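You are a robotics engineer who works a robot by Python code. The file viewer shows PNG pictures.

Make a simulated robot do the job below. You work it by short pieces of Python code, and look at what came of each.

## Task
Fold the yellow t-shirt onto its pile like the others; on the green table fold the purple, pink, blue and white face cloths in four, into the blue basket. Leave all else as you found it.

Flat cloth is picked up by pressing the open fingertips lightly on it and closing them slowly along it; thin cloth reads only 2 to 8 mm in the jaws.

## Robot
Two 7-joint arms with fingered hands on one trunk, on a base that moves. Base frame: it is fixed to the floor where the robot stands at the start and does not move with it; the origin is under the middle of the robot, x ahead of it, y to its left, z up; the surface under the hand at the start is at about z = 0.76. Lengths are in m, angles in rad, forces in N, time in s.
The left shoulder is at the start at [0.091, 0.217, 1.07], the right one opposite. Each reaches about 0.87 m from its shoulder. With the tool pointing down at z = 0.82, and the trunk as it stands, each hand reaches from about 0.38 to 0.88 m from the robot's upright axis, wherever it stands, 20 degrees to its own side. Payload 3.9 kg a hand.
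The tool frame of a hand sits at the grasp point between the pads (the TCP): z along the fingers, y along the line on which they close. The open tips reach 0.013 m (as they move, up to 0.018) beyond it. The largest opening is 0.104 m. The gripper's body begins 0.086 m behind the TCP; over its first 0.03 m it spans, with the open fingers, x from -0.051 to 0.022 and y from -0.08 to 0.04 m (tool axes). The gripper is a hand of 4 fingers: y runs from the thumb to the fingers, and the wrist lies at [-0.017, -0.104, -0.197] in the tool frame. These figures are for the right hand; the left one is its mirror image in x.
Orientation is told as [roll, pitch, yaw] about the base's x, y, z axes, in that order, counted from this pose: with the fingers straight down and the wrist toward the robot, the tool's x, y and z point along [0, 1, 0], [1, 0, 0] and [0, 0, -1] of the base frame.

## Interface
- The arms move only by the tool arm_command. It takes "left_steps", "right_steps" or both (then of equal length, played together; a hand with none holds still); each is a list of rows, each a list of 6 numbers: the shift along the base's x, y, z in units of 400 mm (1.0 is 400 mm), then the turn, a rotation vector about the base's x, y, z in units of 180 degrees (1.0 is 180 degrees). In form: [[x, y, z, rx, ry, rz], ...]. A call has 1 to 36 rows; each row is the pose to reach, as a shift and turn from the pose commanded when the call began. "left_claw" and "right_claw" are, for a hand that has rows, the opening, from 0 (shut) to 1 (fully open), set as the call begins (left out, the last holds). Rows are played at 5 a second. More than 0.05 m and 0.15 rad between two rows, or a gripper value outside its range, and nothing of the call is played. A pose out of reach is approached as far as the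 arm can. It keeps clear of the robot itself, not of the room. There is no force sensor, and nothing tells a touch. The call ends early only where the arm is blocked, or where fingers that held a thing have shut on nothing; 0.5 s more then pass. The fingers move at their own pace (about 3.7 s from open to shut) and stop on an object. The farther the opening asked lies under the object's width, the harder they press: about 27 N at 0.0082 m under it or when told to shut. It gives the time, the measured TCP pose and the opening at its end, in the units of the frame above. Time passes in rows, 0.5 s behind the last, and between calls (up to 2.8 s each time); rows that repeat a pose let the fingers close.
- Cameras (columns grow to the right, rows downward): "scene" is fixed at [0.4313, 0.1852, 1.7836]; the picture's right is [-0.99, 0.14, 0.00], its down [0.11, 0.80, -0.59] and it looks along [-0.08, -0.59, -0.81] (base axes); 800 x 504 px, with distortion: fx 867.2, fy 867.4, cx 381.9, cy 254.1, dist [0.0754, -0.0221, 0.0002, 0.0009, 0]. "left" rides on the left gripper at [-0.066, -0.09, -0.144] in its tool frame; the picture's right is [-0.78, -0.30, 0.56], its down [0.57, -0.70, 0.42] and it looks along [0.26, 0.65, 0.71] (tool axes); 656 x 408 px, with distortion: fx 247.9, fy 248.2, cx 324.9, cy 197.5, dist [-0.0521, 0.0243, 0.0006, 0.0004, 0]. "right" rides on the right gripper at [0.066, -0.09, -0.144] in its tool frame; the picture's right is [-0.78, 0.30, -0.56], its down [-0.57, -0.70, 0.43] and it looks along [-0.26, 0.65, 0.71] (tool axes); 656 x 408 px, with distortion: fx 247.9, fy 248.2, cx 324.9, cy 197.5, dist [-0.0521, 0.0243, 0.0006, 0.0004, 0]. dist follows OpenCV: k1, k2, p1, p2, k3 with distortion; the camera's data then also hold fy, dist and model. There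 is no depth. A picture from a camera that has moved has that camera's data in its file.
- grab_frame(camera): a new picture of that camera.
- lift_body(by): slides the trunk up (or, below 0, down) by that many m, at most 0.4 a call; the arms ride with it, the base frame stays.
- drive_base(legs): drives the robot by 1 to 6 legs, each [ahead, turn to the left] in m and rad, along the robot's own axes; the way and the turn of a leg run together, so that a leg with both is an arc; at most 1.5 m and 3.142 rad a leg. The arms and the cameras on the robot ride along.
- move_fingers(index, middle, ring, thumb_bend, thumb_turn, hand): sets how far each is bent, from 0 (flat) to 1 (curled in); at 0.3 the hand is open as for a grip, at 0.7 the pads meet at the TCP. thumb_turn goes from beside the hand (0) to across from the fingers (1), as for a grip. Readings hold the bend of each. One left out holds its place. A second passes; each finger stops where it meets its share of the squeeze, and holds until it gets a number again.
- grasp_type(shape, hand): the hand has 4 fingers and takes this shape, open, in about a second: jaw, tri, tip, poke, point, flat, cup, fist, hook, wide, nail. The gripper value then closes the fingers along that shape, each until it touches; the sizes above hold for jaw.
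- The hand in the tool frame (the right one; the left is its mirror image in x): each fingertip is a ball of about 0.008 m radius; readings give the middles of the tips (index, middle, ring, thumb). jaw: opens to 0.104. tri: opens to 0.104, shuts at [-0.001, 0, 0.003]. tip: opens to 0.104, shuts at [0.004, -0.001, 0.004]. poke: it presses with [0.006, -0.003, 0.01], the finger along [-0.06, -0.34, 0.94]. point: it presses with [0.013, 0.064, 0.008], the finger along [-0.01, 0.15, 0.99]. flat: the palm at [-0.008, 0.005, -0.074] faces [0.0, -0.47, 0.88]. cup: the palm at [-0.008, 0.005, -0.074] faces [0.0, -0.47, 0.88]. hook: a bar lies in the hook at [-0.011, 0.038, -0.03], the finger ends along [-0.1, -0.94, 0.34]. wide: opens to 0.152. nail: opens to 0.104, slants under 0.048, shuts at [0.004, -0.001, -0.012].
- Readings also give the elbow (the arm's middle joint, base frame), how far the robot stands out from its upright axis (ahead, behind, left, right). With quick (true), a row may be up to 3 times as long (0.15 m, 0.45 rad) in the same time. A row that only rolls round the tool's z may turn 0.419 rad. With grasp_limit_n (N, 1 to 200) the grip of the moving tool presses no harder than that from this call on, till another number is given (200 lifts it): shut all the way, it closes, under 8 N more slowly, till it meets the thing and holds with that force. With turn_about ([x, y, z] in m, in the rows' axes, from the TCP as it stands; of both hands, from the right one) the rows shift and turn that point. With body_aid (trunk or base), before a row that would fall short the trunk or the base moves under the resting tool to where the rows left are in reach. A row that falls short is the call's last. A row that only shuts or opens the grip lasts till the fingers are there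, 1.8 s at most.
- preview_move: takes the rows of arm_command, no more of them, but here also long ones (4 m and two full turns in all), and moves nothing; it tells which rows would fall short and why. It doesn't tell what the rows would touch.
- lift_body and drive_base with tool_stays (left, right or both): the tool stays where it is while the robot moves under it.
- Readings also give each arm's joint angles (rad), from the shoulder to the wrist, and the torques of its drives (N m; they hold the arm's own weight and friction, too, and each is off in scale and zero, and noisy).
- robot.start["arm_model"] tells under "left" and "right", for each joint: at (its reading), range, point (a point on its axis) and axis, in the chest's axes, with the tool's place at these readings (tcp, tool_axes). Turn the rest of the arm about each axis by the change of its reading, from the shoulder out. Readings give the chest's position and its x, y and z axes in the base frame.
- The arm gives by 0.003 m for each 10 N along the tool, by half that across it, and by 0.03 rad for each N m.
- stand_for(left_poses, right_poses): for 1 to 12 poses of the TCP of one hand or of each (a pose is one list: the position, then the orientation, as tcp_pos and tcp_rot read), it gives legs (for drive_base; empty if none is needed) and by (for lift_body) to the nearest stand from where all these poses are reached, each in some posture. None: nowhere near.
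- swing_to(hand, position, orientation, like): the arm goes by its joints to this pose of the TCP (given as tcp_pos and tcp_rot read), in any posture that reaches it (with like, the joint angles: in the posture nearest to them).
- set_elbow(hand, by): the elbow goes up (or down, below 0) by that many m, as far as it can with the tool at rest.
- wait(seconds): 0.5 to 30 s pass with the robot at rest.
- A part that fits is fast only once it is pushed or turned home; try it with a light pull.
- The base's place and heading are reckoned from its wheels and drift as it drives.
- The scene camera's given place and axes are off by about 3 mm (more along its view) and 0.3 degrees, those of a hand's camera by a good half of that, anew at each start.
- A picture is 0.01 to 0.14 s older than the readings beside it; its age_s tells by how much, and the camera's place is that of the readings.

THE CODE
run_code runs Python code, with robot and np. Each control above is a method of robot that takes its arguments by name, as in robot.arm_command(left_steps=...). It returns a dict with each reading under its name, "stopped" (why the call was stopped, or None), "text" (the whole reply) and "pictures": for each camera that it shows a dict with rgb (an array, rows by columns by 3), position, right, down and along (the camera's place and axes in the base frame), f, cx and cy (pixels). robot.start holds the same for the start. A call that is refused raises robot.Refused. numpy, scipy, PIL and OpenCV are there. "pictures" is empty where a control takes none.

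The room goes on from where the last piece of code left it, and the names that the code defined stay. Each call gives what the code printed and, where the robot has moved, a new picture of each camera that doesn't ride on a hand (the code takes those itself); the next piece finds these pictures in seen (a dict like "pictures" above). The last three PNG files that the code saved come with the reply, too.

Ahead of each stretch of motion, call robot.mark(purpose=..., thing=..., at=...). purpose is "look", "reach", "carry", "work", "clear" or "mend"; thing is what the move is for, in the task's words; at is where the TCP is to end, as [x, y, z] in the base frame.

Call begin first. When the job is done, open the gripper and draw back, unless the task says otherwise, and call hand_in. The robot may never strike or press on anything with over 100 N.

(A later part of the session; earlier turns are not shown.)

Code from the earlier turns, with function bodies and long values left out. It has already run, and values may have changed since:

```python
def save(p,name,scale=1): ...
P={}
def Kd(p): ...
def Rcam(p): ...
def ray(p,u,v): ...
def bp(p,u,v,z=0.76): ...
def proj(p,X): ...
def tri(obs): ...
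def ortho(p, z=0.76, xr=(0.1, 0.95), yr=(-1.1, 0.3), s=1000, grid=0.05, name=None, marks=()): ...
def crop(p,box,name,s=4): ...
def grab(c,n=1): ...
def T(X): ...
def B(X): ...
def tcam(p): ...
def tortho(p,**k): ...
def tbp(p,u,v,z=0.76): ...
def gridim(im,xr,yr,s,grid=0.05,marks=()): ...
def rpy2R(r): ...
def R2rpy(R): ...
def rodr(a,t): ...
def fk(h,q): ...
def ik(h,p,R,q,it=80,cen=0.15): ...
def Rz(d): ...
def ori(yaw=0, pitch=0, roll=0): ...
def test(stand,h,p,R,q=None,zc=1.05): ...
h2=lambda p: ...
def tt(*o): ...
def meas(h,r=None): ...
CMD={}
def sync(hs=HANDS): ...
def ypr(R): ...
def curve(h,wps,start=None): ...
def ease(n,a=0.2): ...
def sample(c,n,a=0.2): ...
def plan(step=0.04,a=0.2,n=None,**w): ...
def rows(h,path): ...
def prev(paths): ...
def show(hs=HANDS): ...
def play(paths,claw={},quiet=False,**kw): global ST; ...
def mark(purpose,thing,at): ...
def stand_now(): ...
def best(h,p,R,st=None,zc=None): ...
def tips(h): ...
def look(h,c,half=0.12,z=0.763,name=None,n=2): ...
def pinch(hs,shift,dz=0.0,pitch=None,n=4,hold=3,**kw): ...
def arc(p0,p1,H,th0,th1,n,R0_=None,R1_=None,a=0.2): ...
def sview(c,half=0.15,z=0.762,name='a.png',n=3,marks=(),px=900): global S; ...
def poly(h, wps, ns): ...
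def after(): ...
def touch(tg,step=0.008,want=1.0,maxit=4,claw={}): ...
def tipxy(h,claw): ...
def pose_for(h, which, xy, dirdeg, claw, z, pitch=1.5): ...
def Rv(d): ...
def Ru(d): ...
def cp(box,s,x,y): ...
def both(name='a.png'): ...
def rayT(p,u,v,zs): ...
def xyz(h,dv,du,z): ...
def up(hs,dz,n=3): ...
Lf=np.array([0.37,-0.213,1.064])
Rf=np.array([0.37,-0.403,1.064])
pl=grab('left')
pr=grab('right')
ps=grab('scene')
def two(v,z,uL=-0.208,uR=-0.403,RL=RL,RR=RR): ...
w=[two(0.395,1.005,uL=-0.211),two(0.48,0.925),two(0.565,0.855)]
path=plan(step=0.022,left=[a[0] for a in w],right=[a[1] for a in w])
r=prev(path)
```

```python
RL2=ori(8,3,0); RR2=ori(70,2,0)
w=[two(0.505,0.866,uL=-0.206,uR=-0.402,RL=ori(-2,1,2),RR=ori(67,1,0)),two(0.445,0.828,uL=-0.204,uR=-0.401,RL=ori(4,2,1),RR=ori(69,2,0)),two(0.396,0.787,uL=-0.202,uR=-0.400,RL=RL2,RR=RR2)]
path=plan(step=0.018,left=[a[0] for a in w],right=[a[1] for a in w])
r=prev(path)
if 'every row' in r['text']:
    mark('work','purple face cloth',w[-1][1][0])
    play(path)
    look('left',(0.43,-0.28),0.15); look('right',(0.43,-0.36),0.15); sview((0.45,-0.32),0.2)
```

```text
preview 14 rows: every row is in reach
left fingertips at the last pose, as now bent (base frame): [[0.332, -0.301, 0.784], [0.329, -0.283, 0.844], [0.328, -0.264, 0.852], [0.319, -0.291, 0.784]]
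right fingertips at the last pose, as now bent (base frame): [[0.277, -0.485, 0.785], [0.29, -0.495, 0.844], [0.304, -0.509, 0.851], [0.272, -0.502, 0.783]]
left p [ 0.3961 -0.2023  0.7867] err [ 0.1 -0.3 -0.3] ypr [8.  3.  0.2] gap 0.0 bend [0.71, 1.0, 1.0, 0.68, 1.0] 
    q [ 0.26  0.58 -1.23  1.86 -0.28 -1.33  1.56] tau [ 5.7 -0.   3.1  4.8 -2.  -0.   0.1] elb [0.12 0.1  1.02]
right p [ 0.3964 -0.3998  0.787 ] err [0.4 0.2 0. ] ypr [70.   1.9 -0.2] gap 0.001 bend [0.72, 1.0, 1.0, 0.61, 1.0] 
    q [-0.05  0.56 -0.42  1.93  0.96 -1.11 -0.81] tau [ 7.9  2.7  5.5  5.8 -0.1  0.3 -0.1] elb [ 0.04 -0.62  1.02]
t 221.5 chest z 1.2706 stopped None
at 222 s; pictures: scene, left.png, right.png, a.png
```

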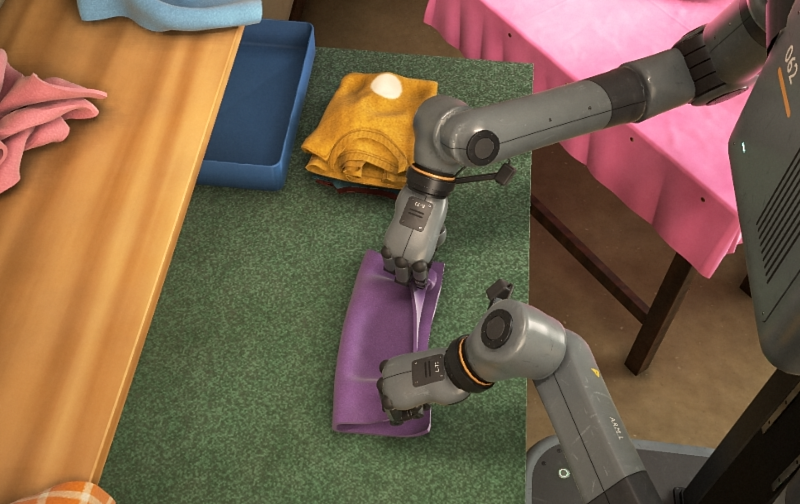

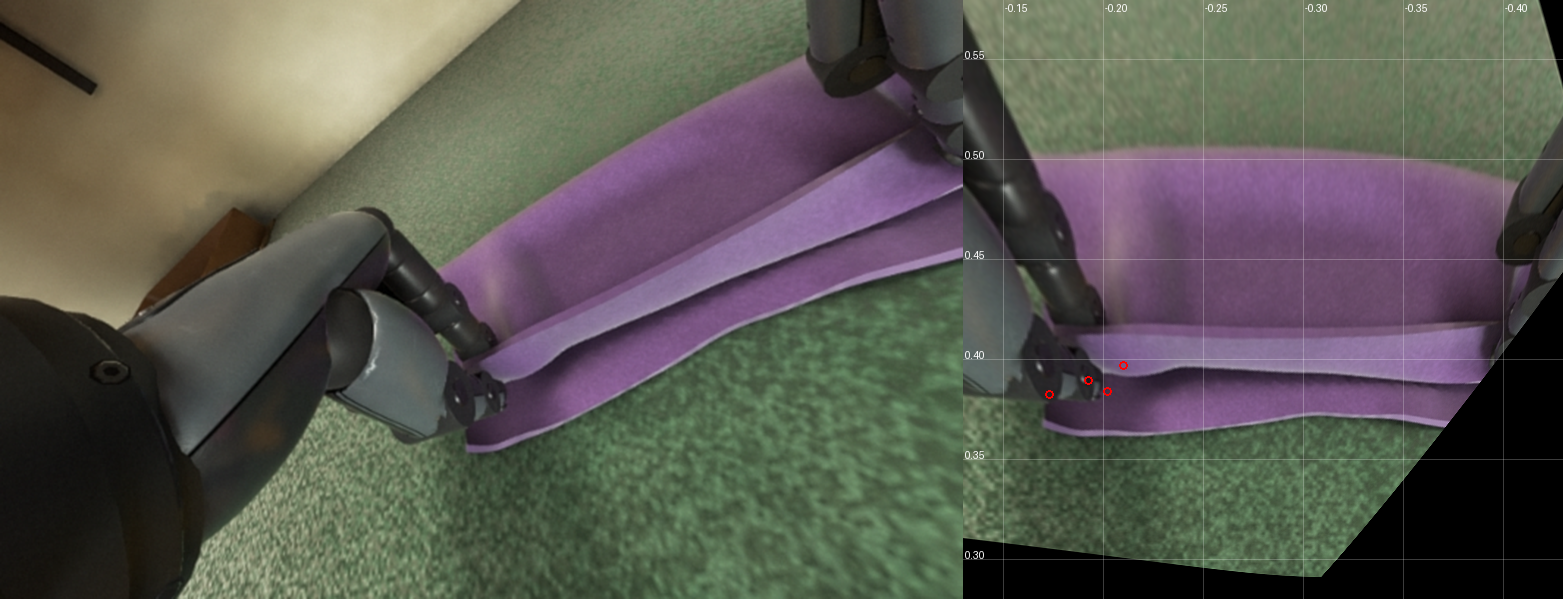

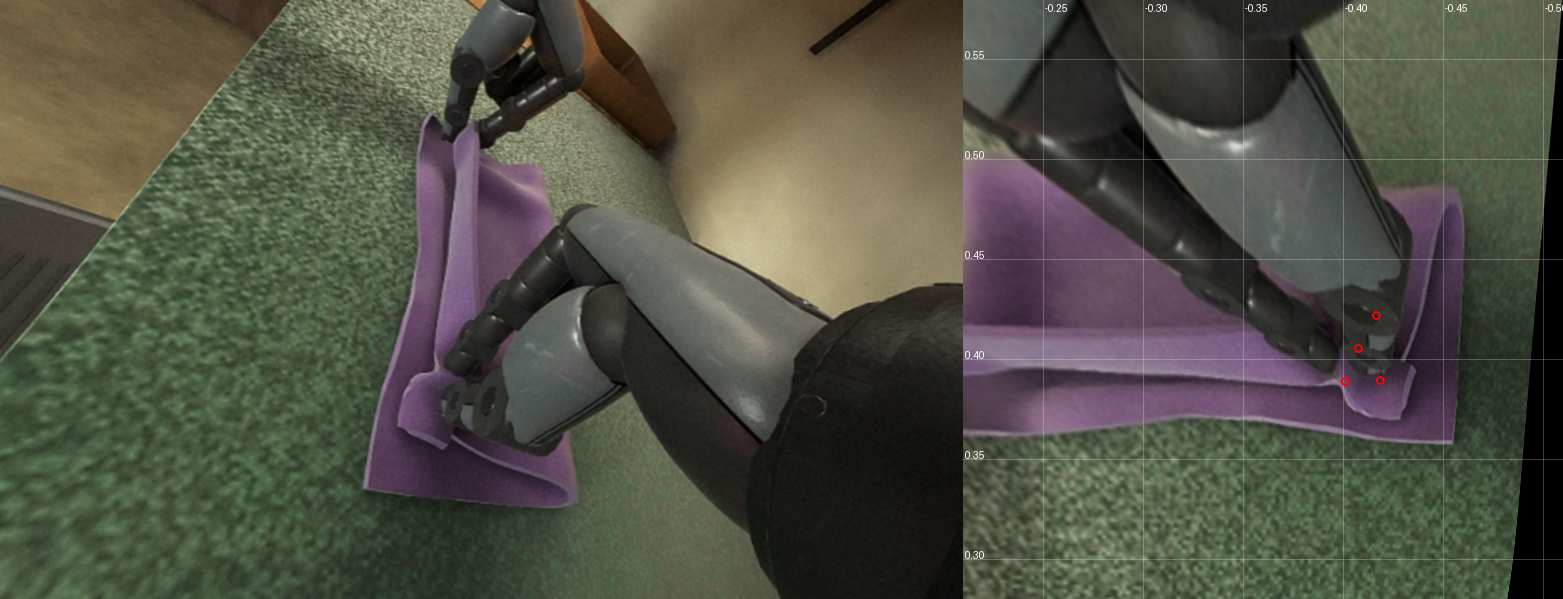

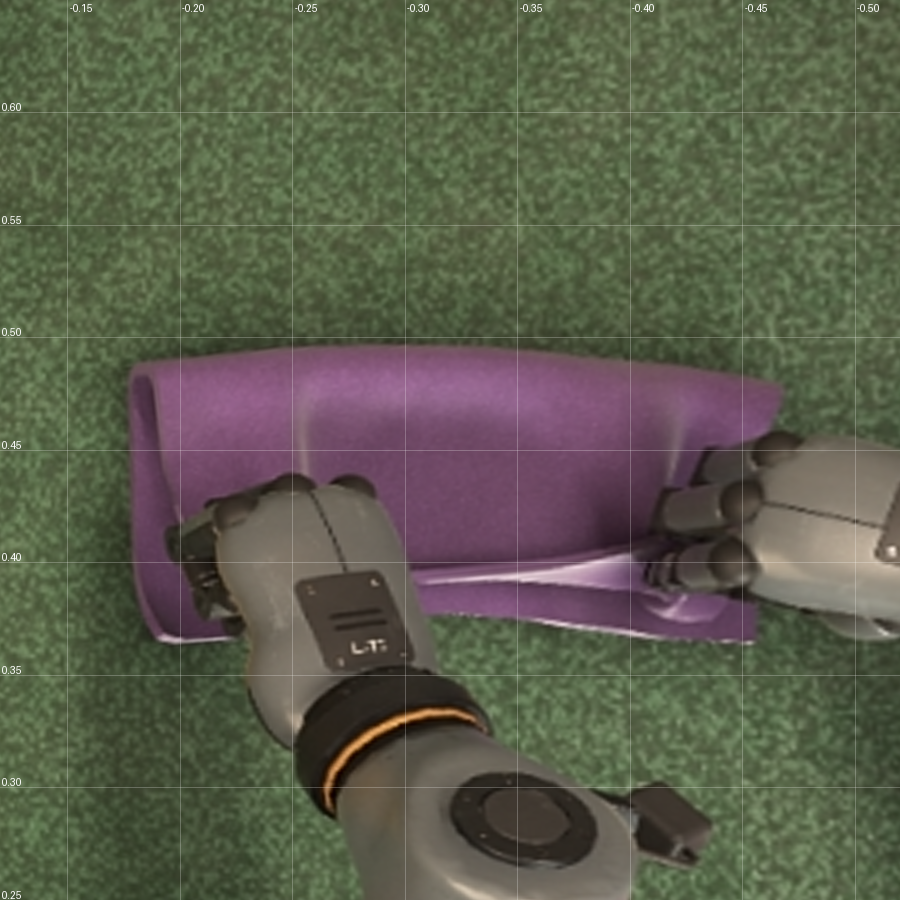

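```python
pL,pR=CMD['left'][0],CMD['right'][0]
path={'left':poly('left',[(pL+[-0.012,0,-0.002],),(pL+[-0.03,0.0,0.0],),(pL+[-0.05,0.003,0.012],)],[3,3,2]),
      'right':poly('right',[(pR+[0,-0.006,0.002],),(pR+[-0.006,-0.014,0.018],),(pR+[-0.012,-0.02,0.035],)],[3,3,2])}
r=prev(path)
if 'every row' in r['text']:
    mark('clear','purple face cloth',path['right'][-1][0])
    play(path,claw={'left':0.36,'right':0.36})
    look('left',(0.43,-0.28),0.15); look('right',(0.43,-0.36),0.15); sview((0.45,-0.32),0.2)
```

```text
preview 8 rows: every row is in reach
left fingertips at the last pose, as now bent (base frame): [[0.285, -0.286, 0.796], [0.281, -0.268, 0.856], [0.28, -0.248, 0.864], [0.273, -0.276, 0.796]]
right fingertips at the last pose, as now bent (base frame): [[0.26, -0.501, 0.82], [0.274, -0.512, 0.879], [0.287, -0.525, 0.886], [0.256, -0.519, 0.818]]
left p [ 0.3454 -0.1991  0.7994] err [-0.6 -0.1  0.4] ypr [7.9 3.  0.1] gap 0.0379 bend [0.56, 0.93, 0.95, 0.56, 1.0] 
    q [ 0.17  0.63 -1.28  2.   -0.37 -1.4   1.59] tau [ 4.5 -1.   3.2  5.2 -1.8  0.   0. ] elb [0.09 0.12 1.03]
right p [ 0.3838 -0.4199  0.8217] err [-0.2  0.1 -0.3] ypr [70.   1.9 -0.2] gap 0.0377 bend [0.56, 0.93, 0.95, 0.55, 1.0] 
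    q [-0.11  0.63 -0.35  2.05  1.   -1.17 -0.78] tau [ 7.8  3.1  6.2  6.2 -0.1  0.6 -0.1] elb [ 0.03 -0.64  1.03]
t 223.7 chest z 1.271 stopped None
at 224 s; pictures: scene, left.png, right.png, a.png
```

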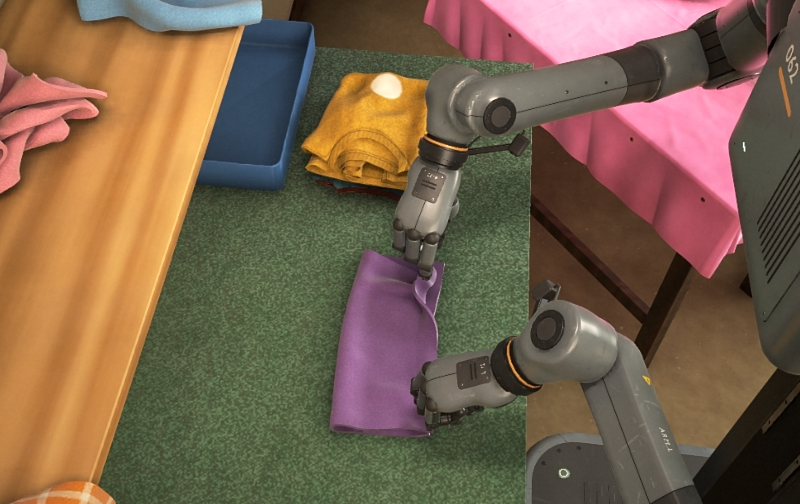

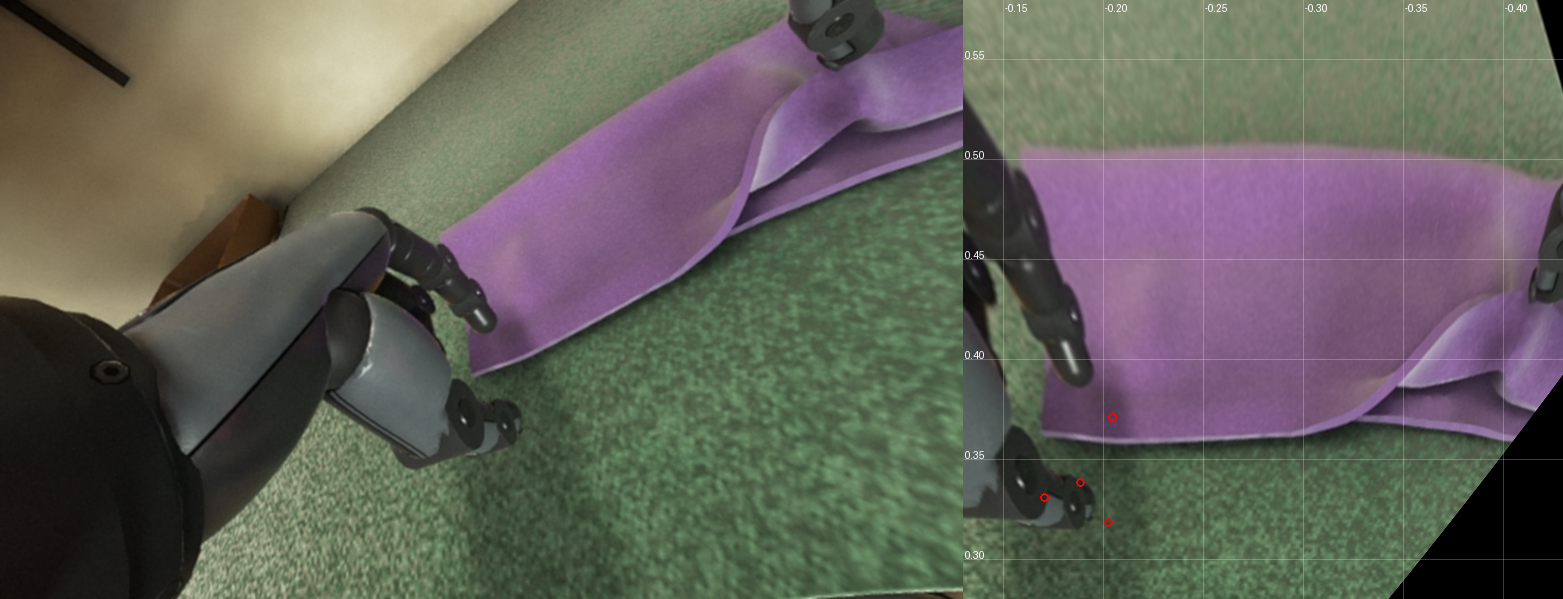

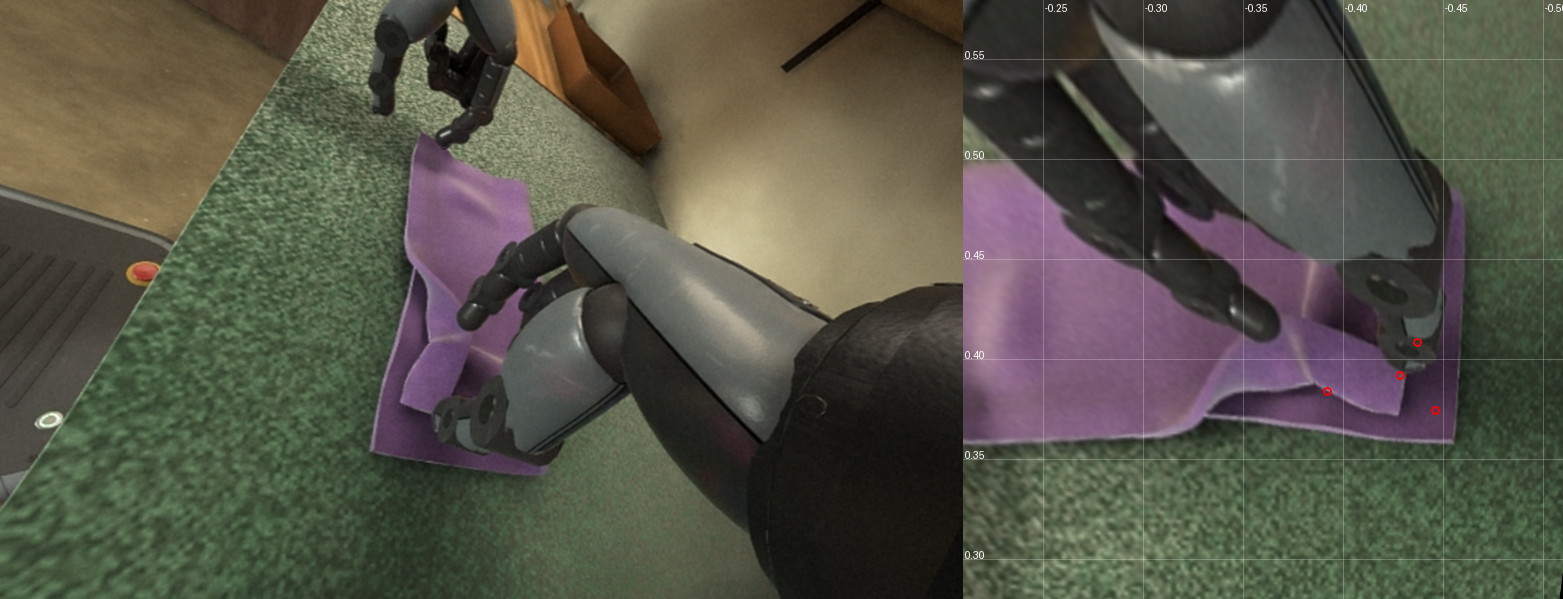

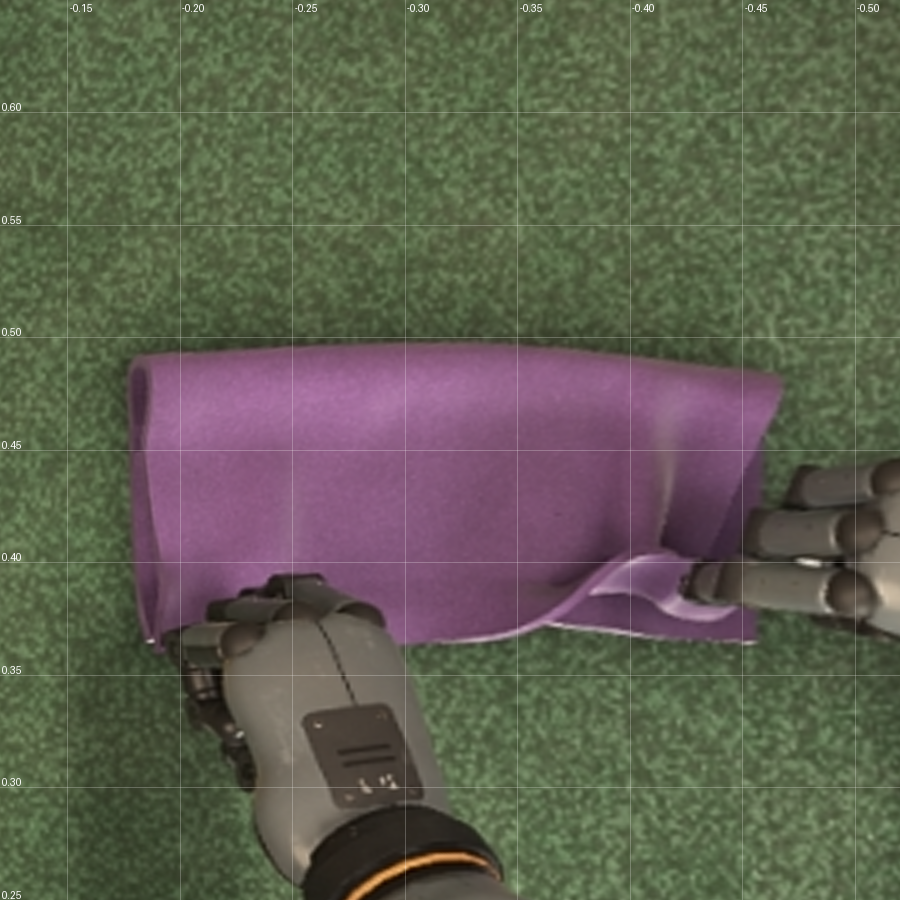

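```python
a=look('left',(0.42,-0.37),0.1); b=look('right',(0.42,-0.39),0.1); sview((0.42,-0.39),0.1)
```

```text
at 224 s; pictures: left.png, right.png, a.png
```

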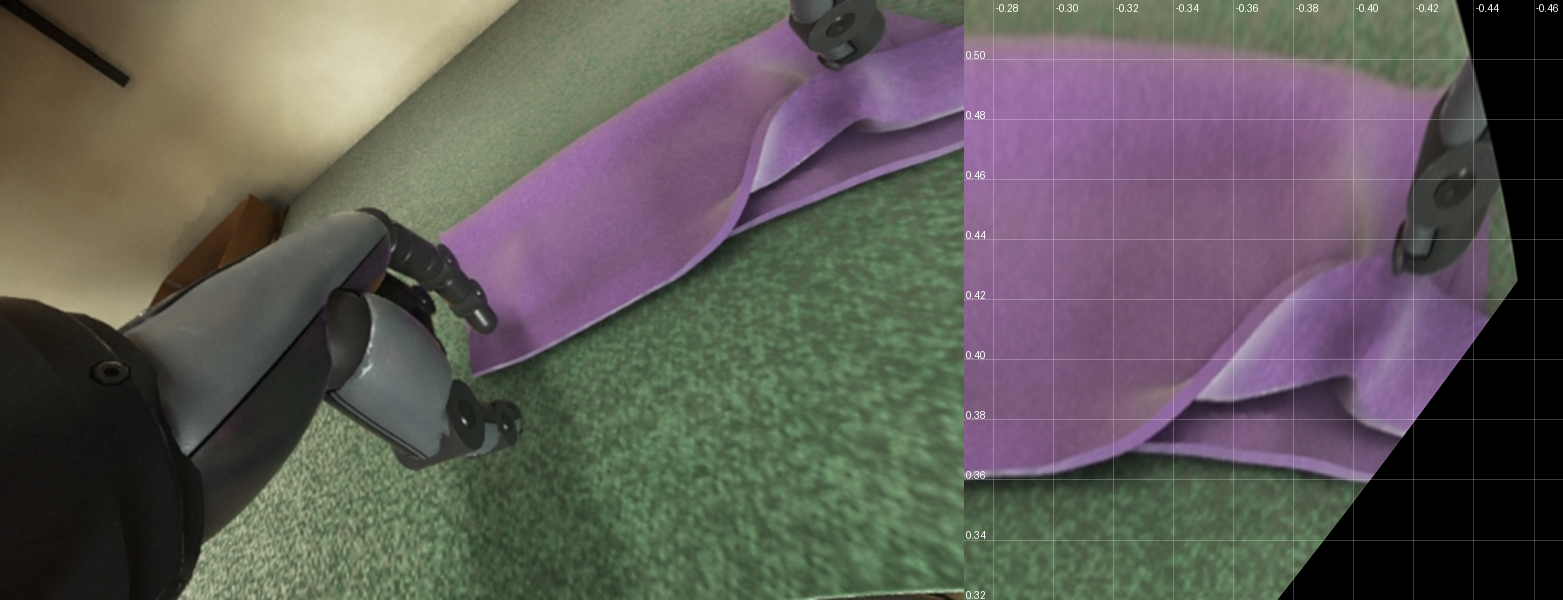

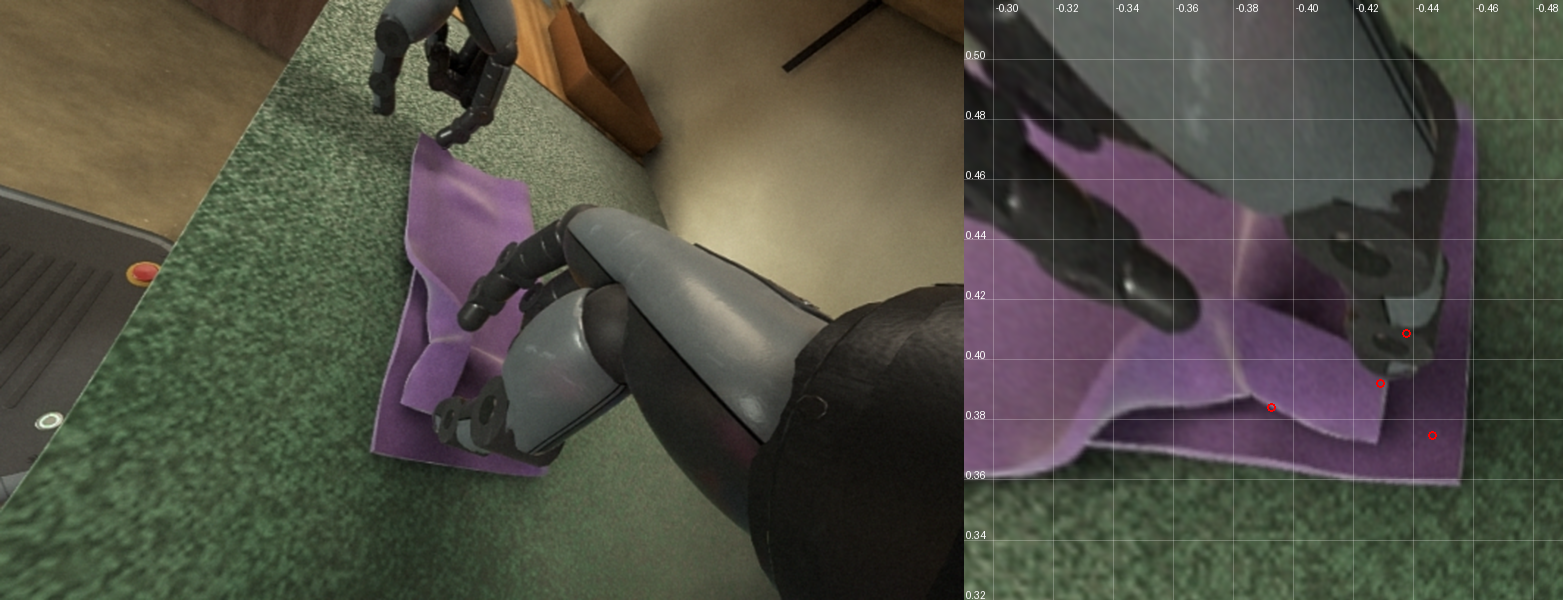

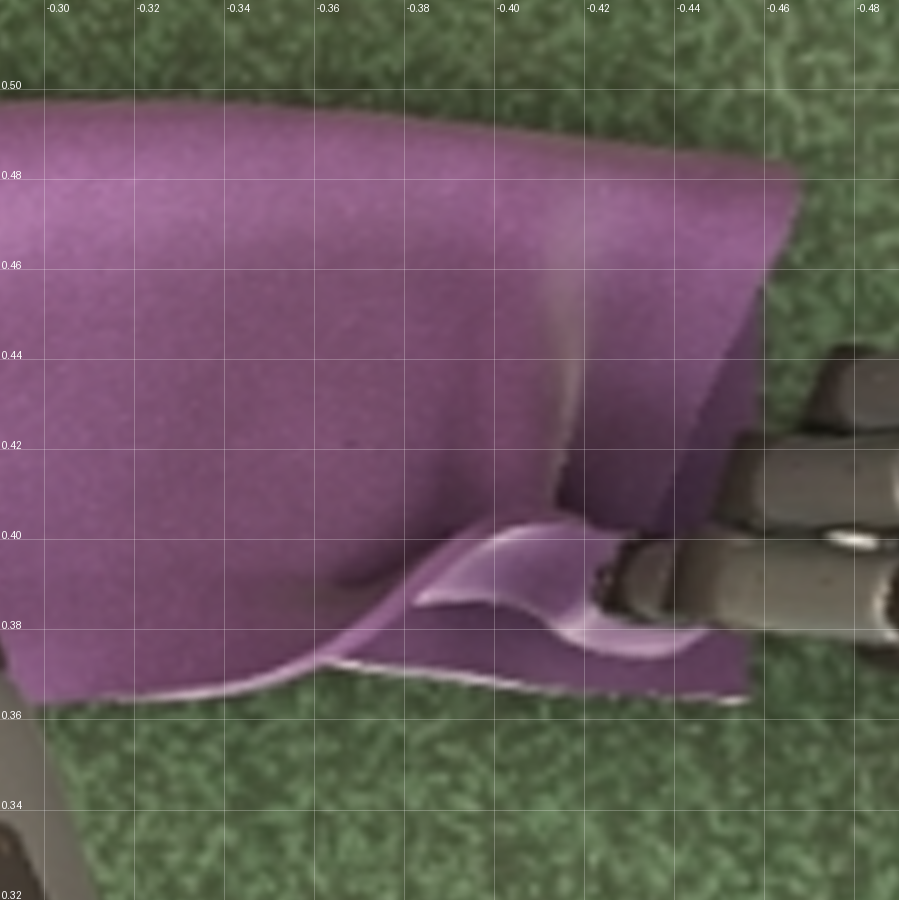

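```python
RR=CMD['right'][1]
pg,Rg=pose_for('left','thumb',(0.428,-0.159),-90,0.42,0.803,pitch=3)
print(pg,ypr(Rg))
pr_=plan(n=20,right=[(np.array([0.415,-0.418,0.822]),RR),(np.array([0.436,-0.416,0.803]),RR),(np.array([0.422,-0.419,0.786]),RR),(np.array([0.385,-0.430,0.784]),RR),(np.array([0.352,-0.441,0.785]),RR),(np.array([0.340,-0.47,0.82]),RR)])
pl_=plan(n=20,left=[(np.array([0.375,-0.185,0.83]),ori(-30,3,0)),(pg,Rg)])
path={**pr_,**pl_}
print(np.array([a[0] for a in path['right']]))
r=prev(path)
if 'every row' in r['text']:
    mark('work','purple face cloth',path['right'][-1][0])
    play(path,claw={'left':0.42})
    look('left',(0.43,-0.22),0.1); look('right',(0.43,-0.38),0.12); sview((0.43,-0.32),0.18)
```

```text
[ 0.4327 -0.1883  0.803 ] [-80.8039   3.       0.    ]
[[ 0.3872 -0.4198  0.822 ]
 [ 0.393  -0.4195  0.822 ]
 [ 0.4015 -0.419   0.822 ]
 [ 0.4126 -0.4182  0.822 ]
 [ 0.4242 -0.4172  0.8185]
 [ 0.4331 -0.4163  0.8099]
 [ 0.4347 -0.4163  0.7984]
 [ 0.4271 -0.4178  0.7887]
 [ 0.4158 -0.4206  0.7853]
 [ 0.4039 -0.4241  0.7845]
 [ 0.392  -0.4278  0.7841]
 [ 0.3801 -0.4314  0.784 ]
 [ 0.368  -0.4345  0.7842]
 [ 0.3562 -0.4384  0.7847]
 [ 0.3476 -0.4462  0.7879]
 [ 0.3433 -0.4538  0.7967]
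 [ 0.3412 -0.4602  0.8056]
 [ 0.3403 -0.4649  0.8125]
 [ 0.34   -0.4682  0.8174]
 [ 0.34   -0.47    0.82  ]]
preview 20 rows: every row is in reach
left fingertips at the last pose, as now bent (base frame): [[0.361, -0.315, 0.801], [0.383, -0.286, 0.849], [0.403, -0.283, 0.857], [0.374, -0.264, 0.799]]
right fingertips at the last pose, as now bent (base frame): [[0.219, -0.513, 0.817], [0.218, -0.55, 0.865], [0.231, -0.564, 0.874], [0.196, -0.563, 0.816]]
right p [ 0.3405 -0.4701  0.8203] err [ 0.5 -0.1  0.3] ypr [70.   1.8 -0.3] gap 0.0377 bend [0.56, 0.93, 0.95, 0.55, 1.0] 
    q [-0.29  0.73 -0.23  2.14  1.12 -1.14 -0.89] tau [ 6.1  3.6  5.8  5.4 -0.1  0.5 -0.1] elb [-0.02 -0.66  1.05]
left p [ 0.4336 -0.1883  0.8033] err [0.9 0.  0.3] ypr [-80.7   3.3   0.2] gap 0.0432 bend [0.54, 0.93, 0.95, 0.54, 1.0] 
    q [ 1.39  0.87 -2.2   1.8   1.    0.08  0.23] tau [10.7  3.4  4.8  0.3 -0.8  0.9  0.1] elb [0.3  0.11 1.26]
t 228.2 chest z 1.2706 stopped None
at 228 s; pictures: scene, left.png, right.png, a.png
```

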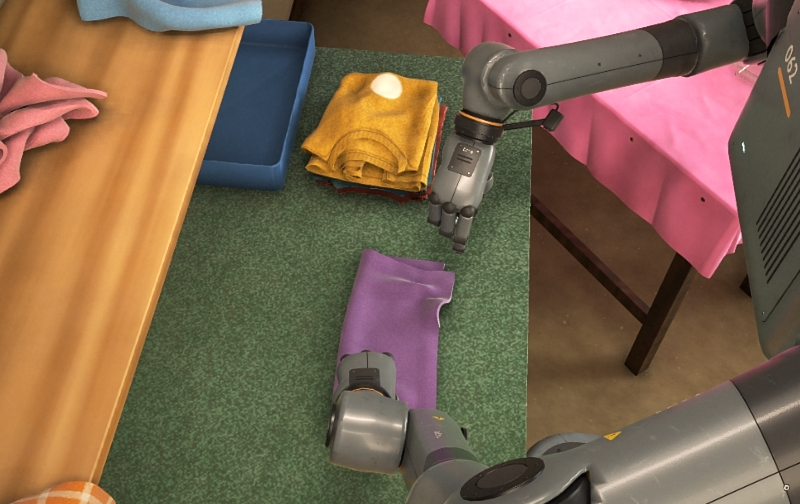

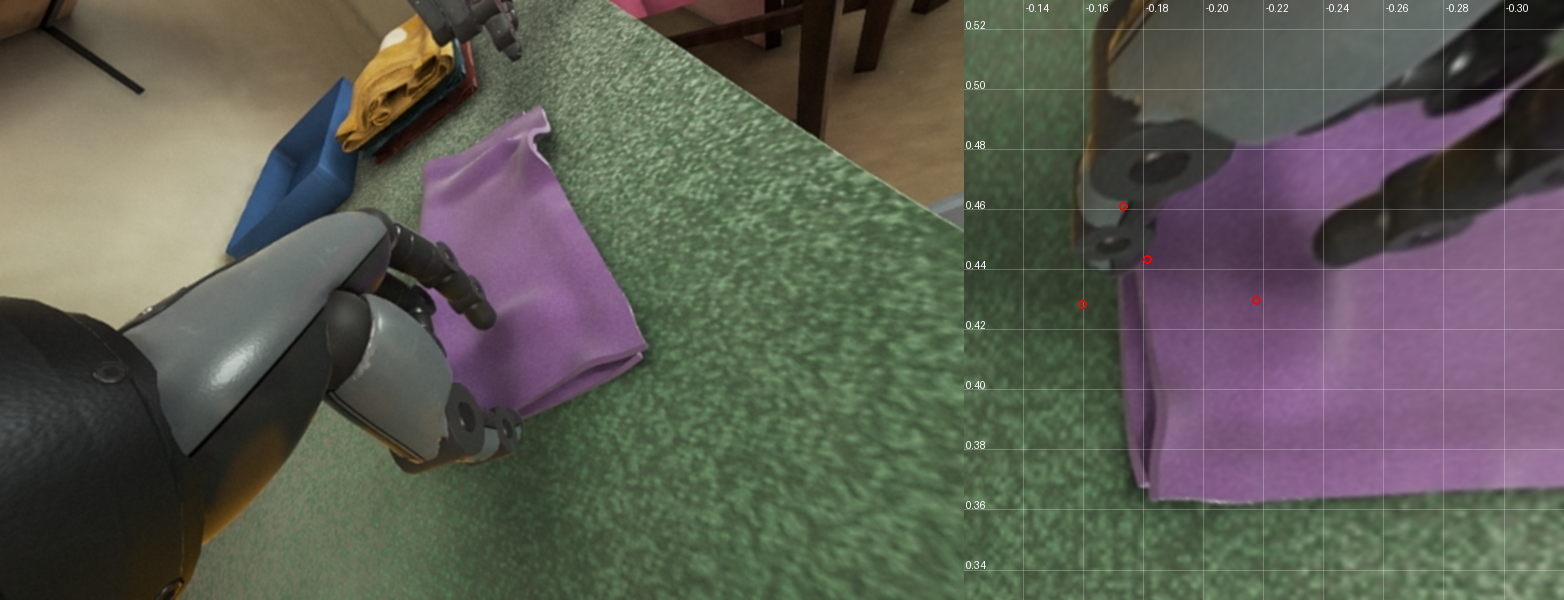

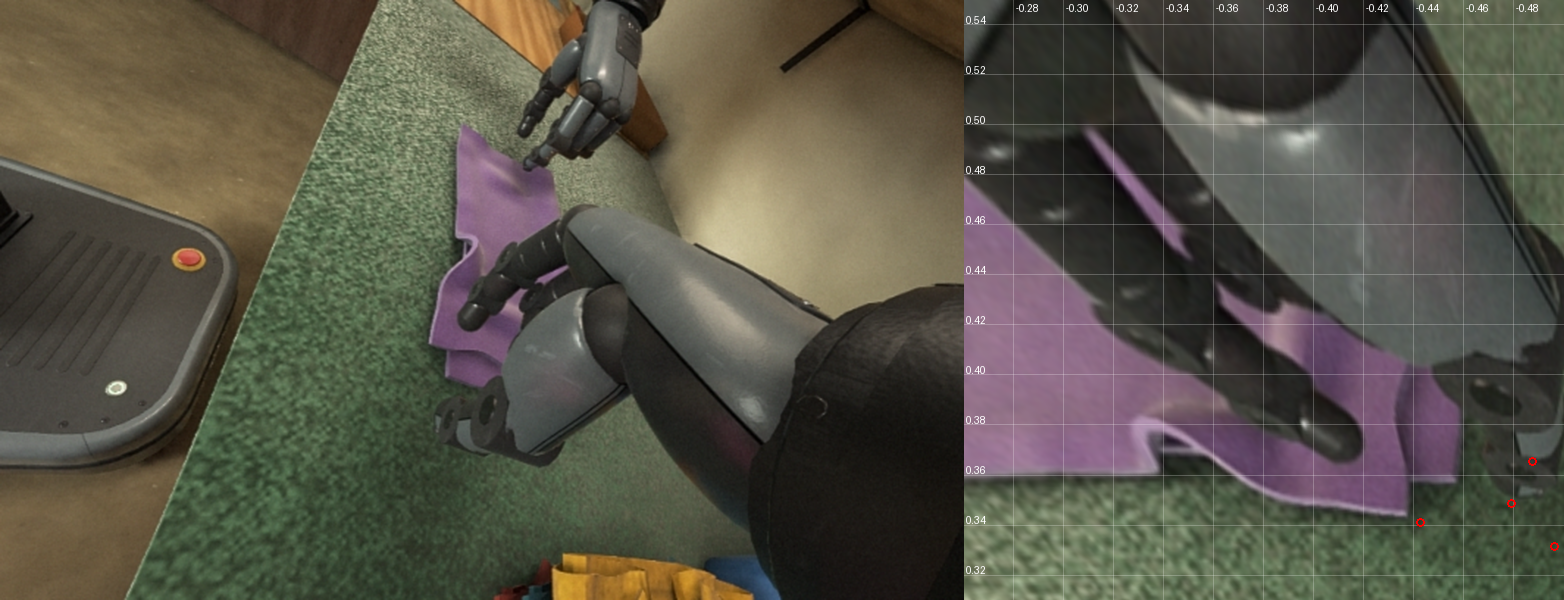

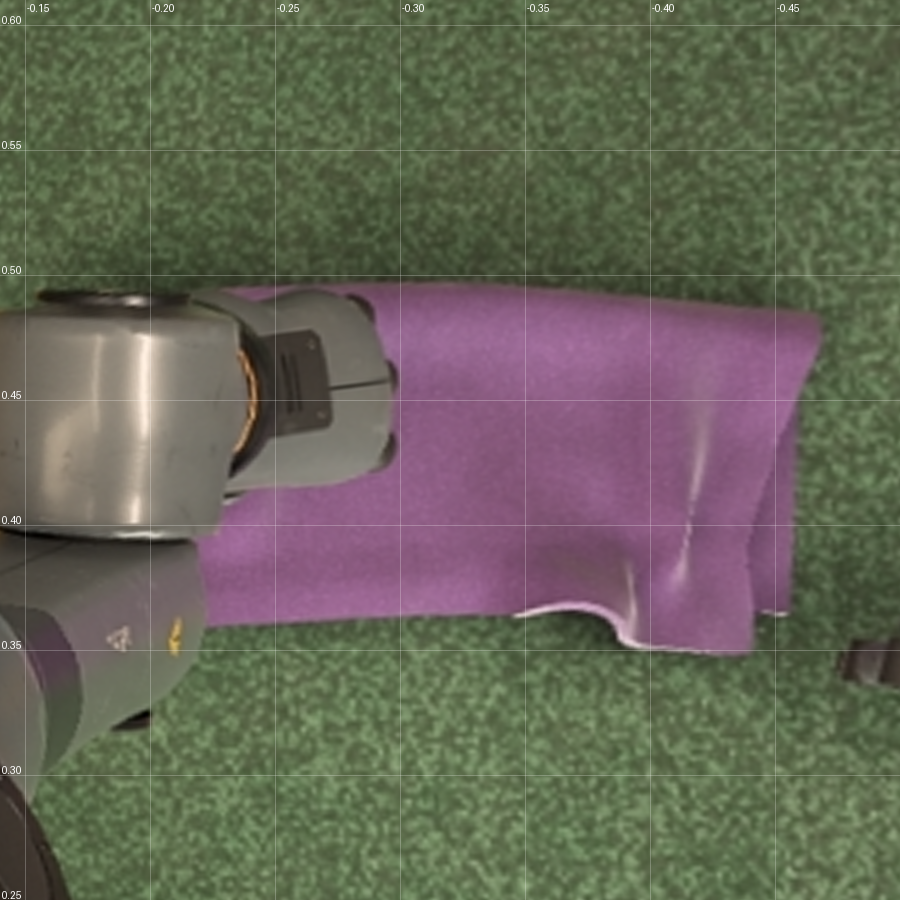

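```python
pg,Rg=pose_for('left','thumb',(0.428,-0.162),-90,0.42,0.7785,pitch=5)
mark('reach','purple face cloth',pg)
touch({'left':(pg,Rg)},want=1.2)
pinch(['left'],0.0,dz=-0.001,pitch=3,n=4,hold=3,grasp_limit_n=10)
look('left',(0.43,-0.22),0.1); look('right',(0.43,-0.25),0.12)
```

```text
z {'left': (np.float64(0.7785), np.float64(0.0))}
  z {'left': (np.float64(0.776), np.float64(0.4))}
  z {'left': (np.float64(0.7735), np.float64(2.4))}
left p [ 0.4324 -0.1916  0.7759] err [-0.3 -0.5  2.4] ypr [-80.7   5.   -0. ] gap 0.0422 bend [0.54, 0.93, 0.95, 0.53, 1.0] 
    q [ 1.3   0.82 -2.17  1.71  0.98  0.12  0.21] tau [ 9.6  3.5  3.5  0.5 -0.5  0.4  0. ] elb [0.3  0.11 1.24]
t 230.5 chest z 1.2707 stopped None
left p [ 0.4325 -0.1929  0.7758] err [-0.2 -1.8  3.3] ypr [-80.8   3.5   0. ] gap 0.0197 bend [0.55, 0.93, 0.95, 0.69, 1.0] 
    q [ 1.31  0.81 -2.17  1.72  0.99  0.09  0.22] tau [ 9.   4.   3.3 -0.5 -0.5 -0.3 -0. ] elb [0.31 0.11 1.24]
t 232.4 chest z 1.2706 stopped None
at 234 s; pictures: scene, left.png, right.png
```

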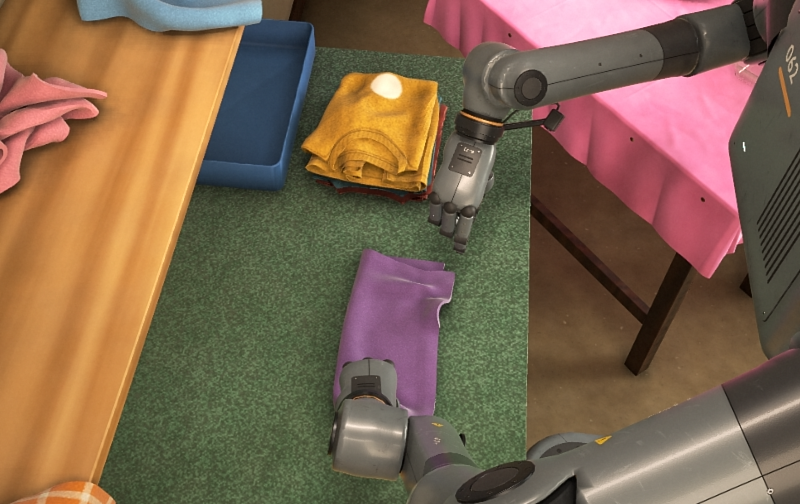

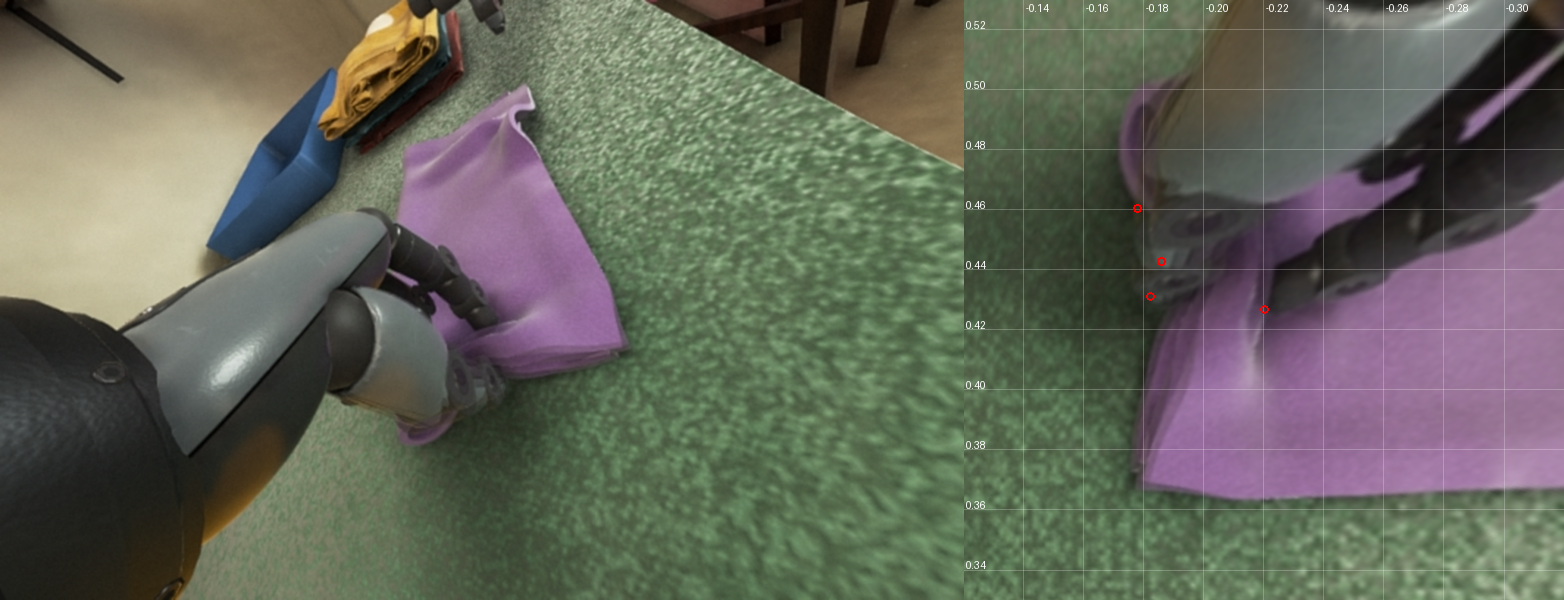

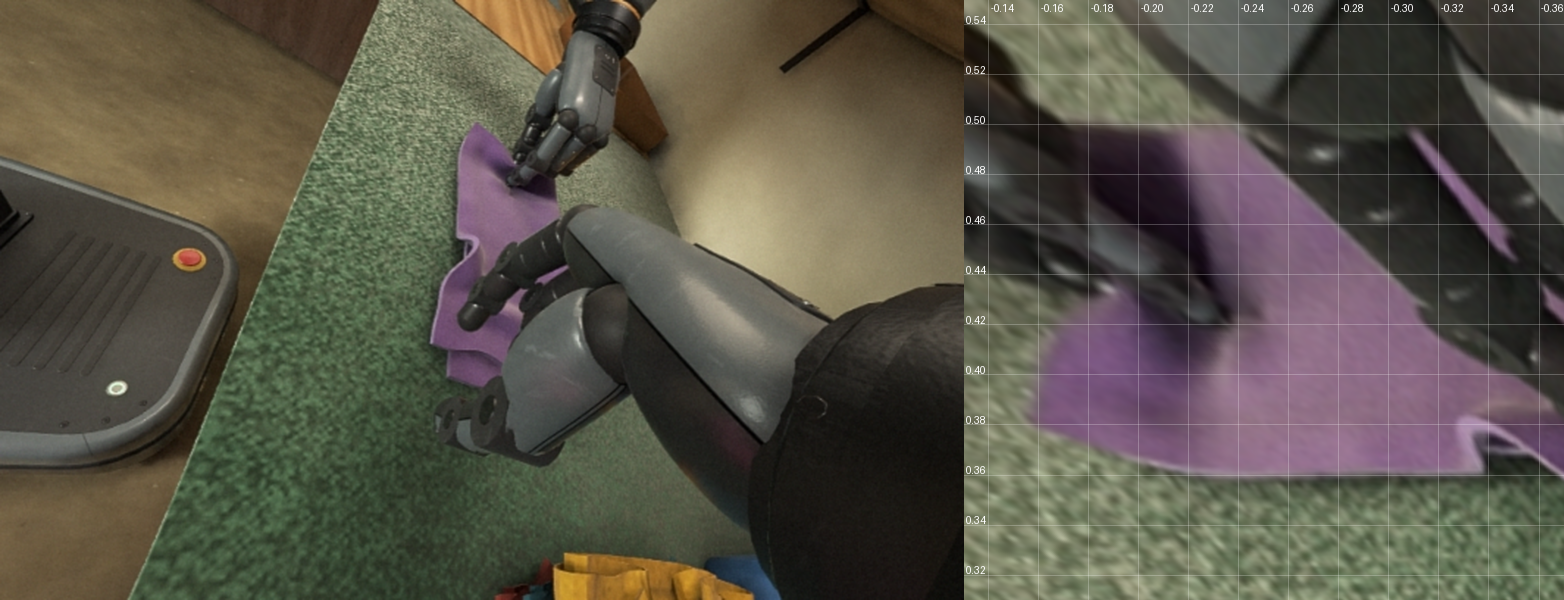

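```python
look('left',(0.43,-0.22),0.1,n=1); p=grab('right'); crop(p,(280,60,440,180),'right.png',7)
```

```text
at 234 s; pictures: left.png, right.png
```

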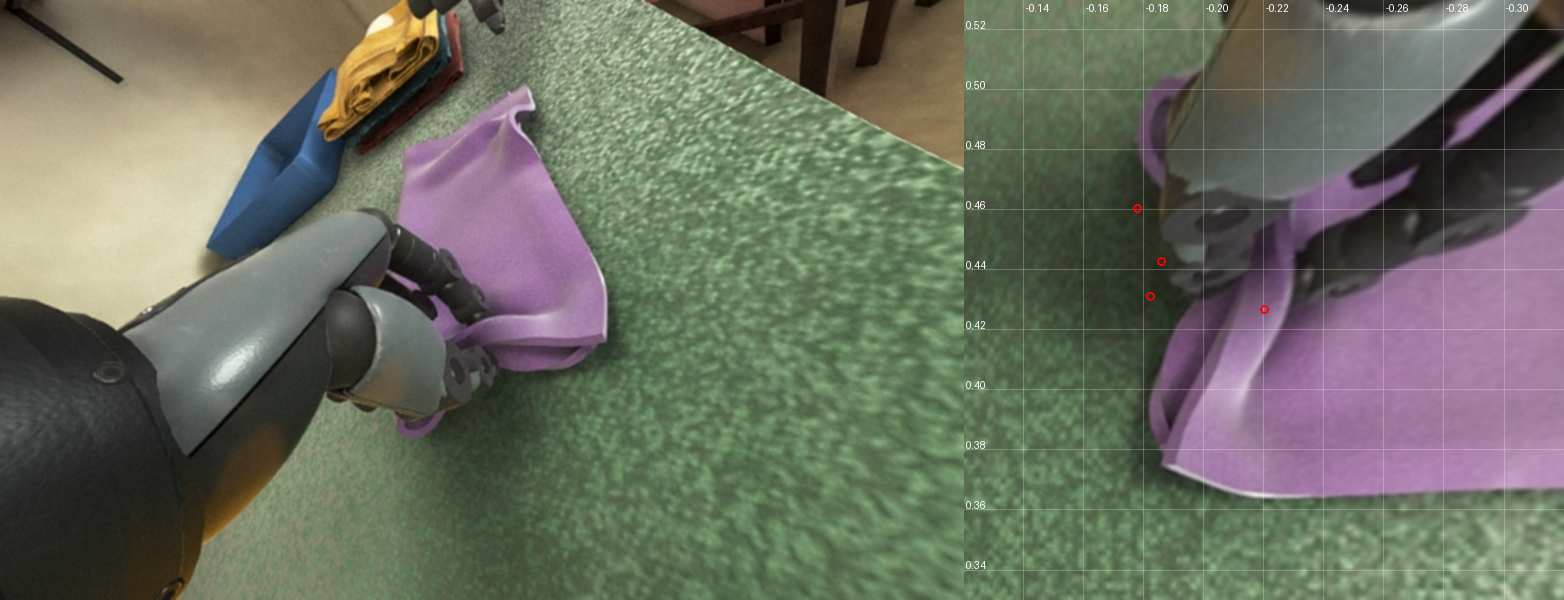

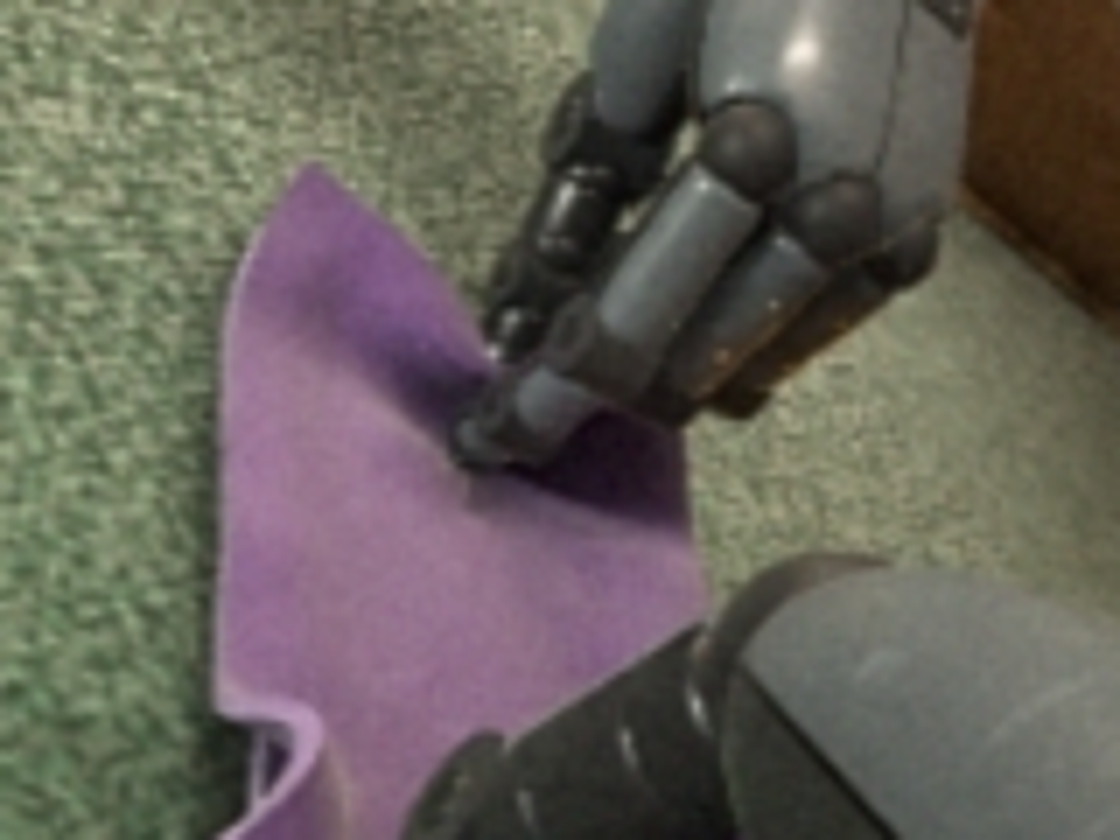

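```python
p0,R0_=CMD['left']; Rk=ori(-80.8,2,0)
pl_=poly('left',[(np.array([0.4325,-0.197,0.781]),Rk),(np.array([0.4325,-0.201,0.784]),Rk)],[2,2])
sav=CMD['left']; CMD['left']=pl_[-1]
pl_+=plan(step=0.018,left=[(np.array([0.4325,-0.25,0.828]),Rk),(np.array([0.4325,-0.295,0.860]),Rk)])['left']; CMD['left']=sav
pr_=plan(n=len(pl_),right=[(np.array([0.335,-0.60,0.89]),CMD['right'][1])])['right']
path={'left':pl_,'right':pr_}
r=prev(path)
if 'every row' in r['text']:
    mark('work','purple face cloth',pl_[-1][0])
    play(path)
    look('left',(0.43,-0.33),0.14); look('right',(0.43,-0.35),0.14); sview((0.43,-0.32),0.18)
```

```text
preview 13 rows: every row is in reach
left fingertips at the last pose, as now bent (base frame): [[0.334, -0.415, 0.857], [0.356, -0.39, 0.911], [0.376, -0.387, 0.919], [0.345, -0.395, 0.859]]
right fingertips at the last pose, as now bent (base frame): [[0.182, -0.638, 0.887], [0.18, -0.675, 0.935], [0.194, -0.689, 0.944], [0.159, -0.687, 0.886]]
left p [ 0.4323 -0.2946  0.8607] err [-0.2  0.4  0.7] ypr [-80.5   2.   -0. ] gap 0.0084 bend [0.6, 1.0, 1.0, 0.7, 1.0] 
    q [ 1.43  0.74 -1.99  1.86  1.02 -0.19  0.36] tau [10.9  3.6  5.7  0.2 -1.   1.1  0. ] elb [0.32 0.07 1.27]
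right p [ 0.3345 -0.6005  0.8902] err [-0.5 -0.5  0.2] ypr [70.   1.8 -0.2] gap 0.0377 bend [0.56, 0.93, 0.95, 0.55, 1.0] 
    q [-0.39  0.88  0.19  2.1   1.5  -1.34 -1.08] tau [ 5.5  6.3  8.4  3.8  0.1  0.3 -0. ] elb [-0.04 -0.7   1.1 ]
t 236.6 chest z 1.2698 stopped None
at 237 s; pictures: scene, left.png, right.png, a.png
```

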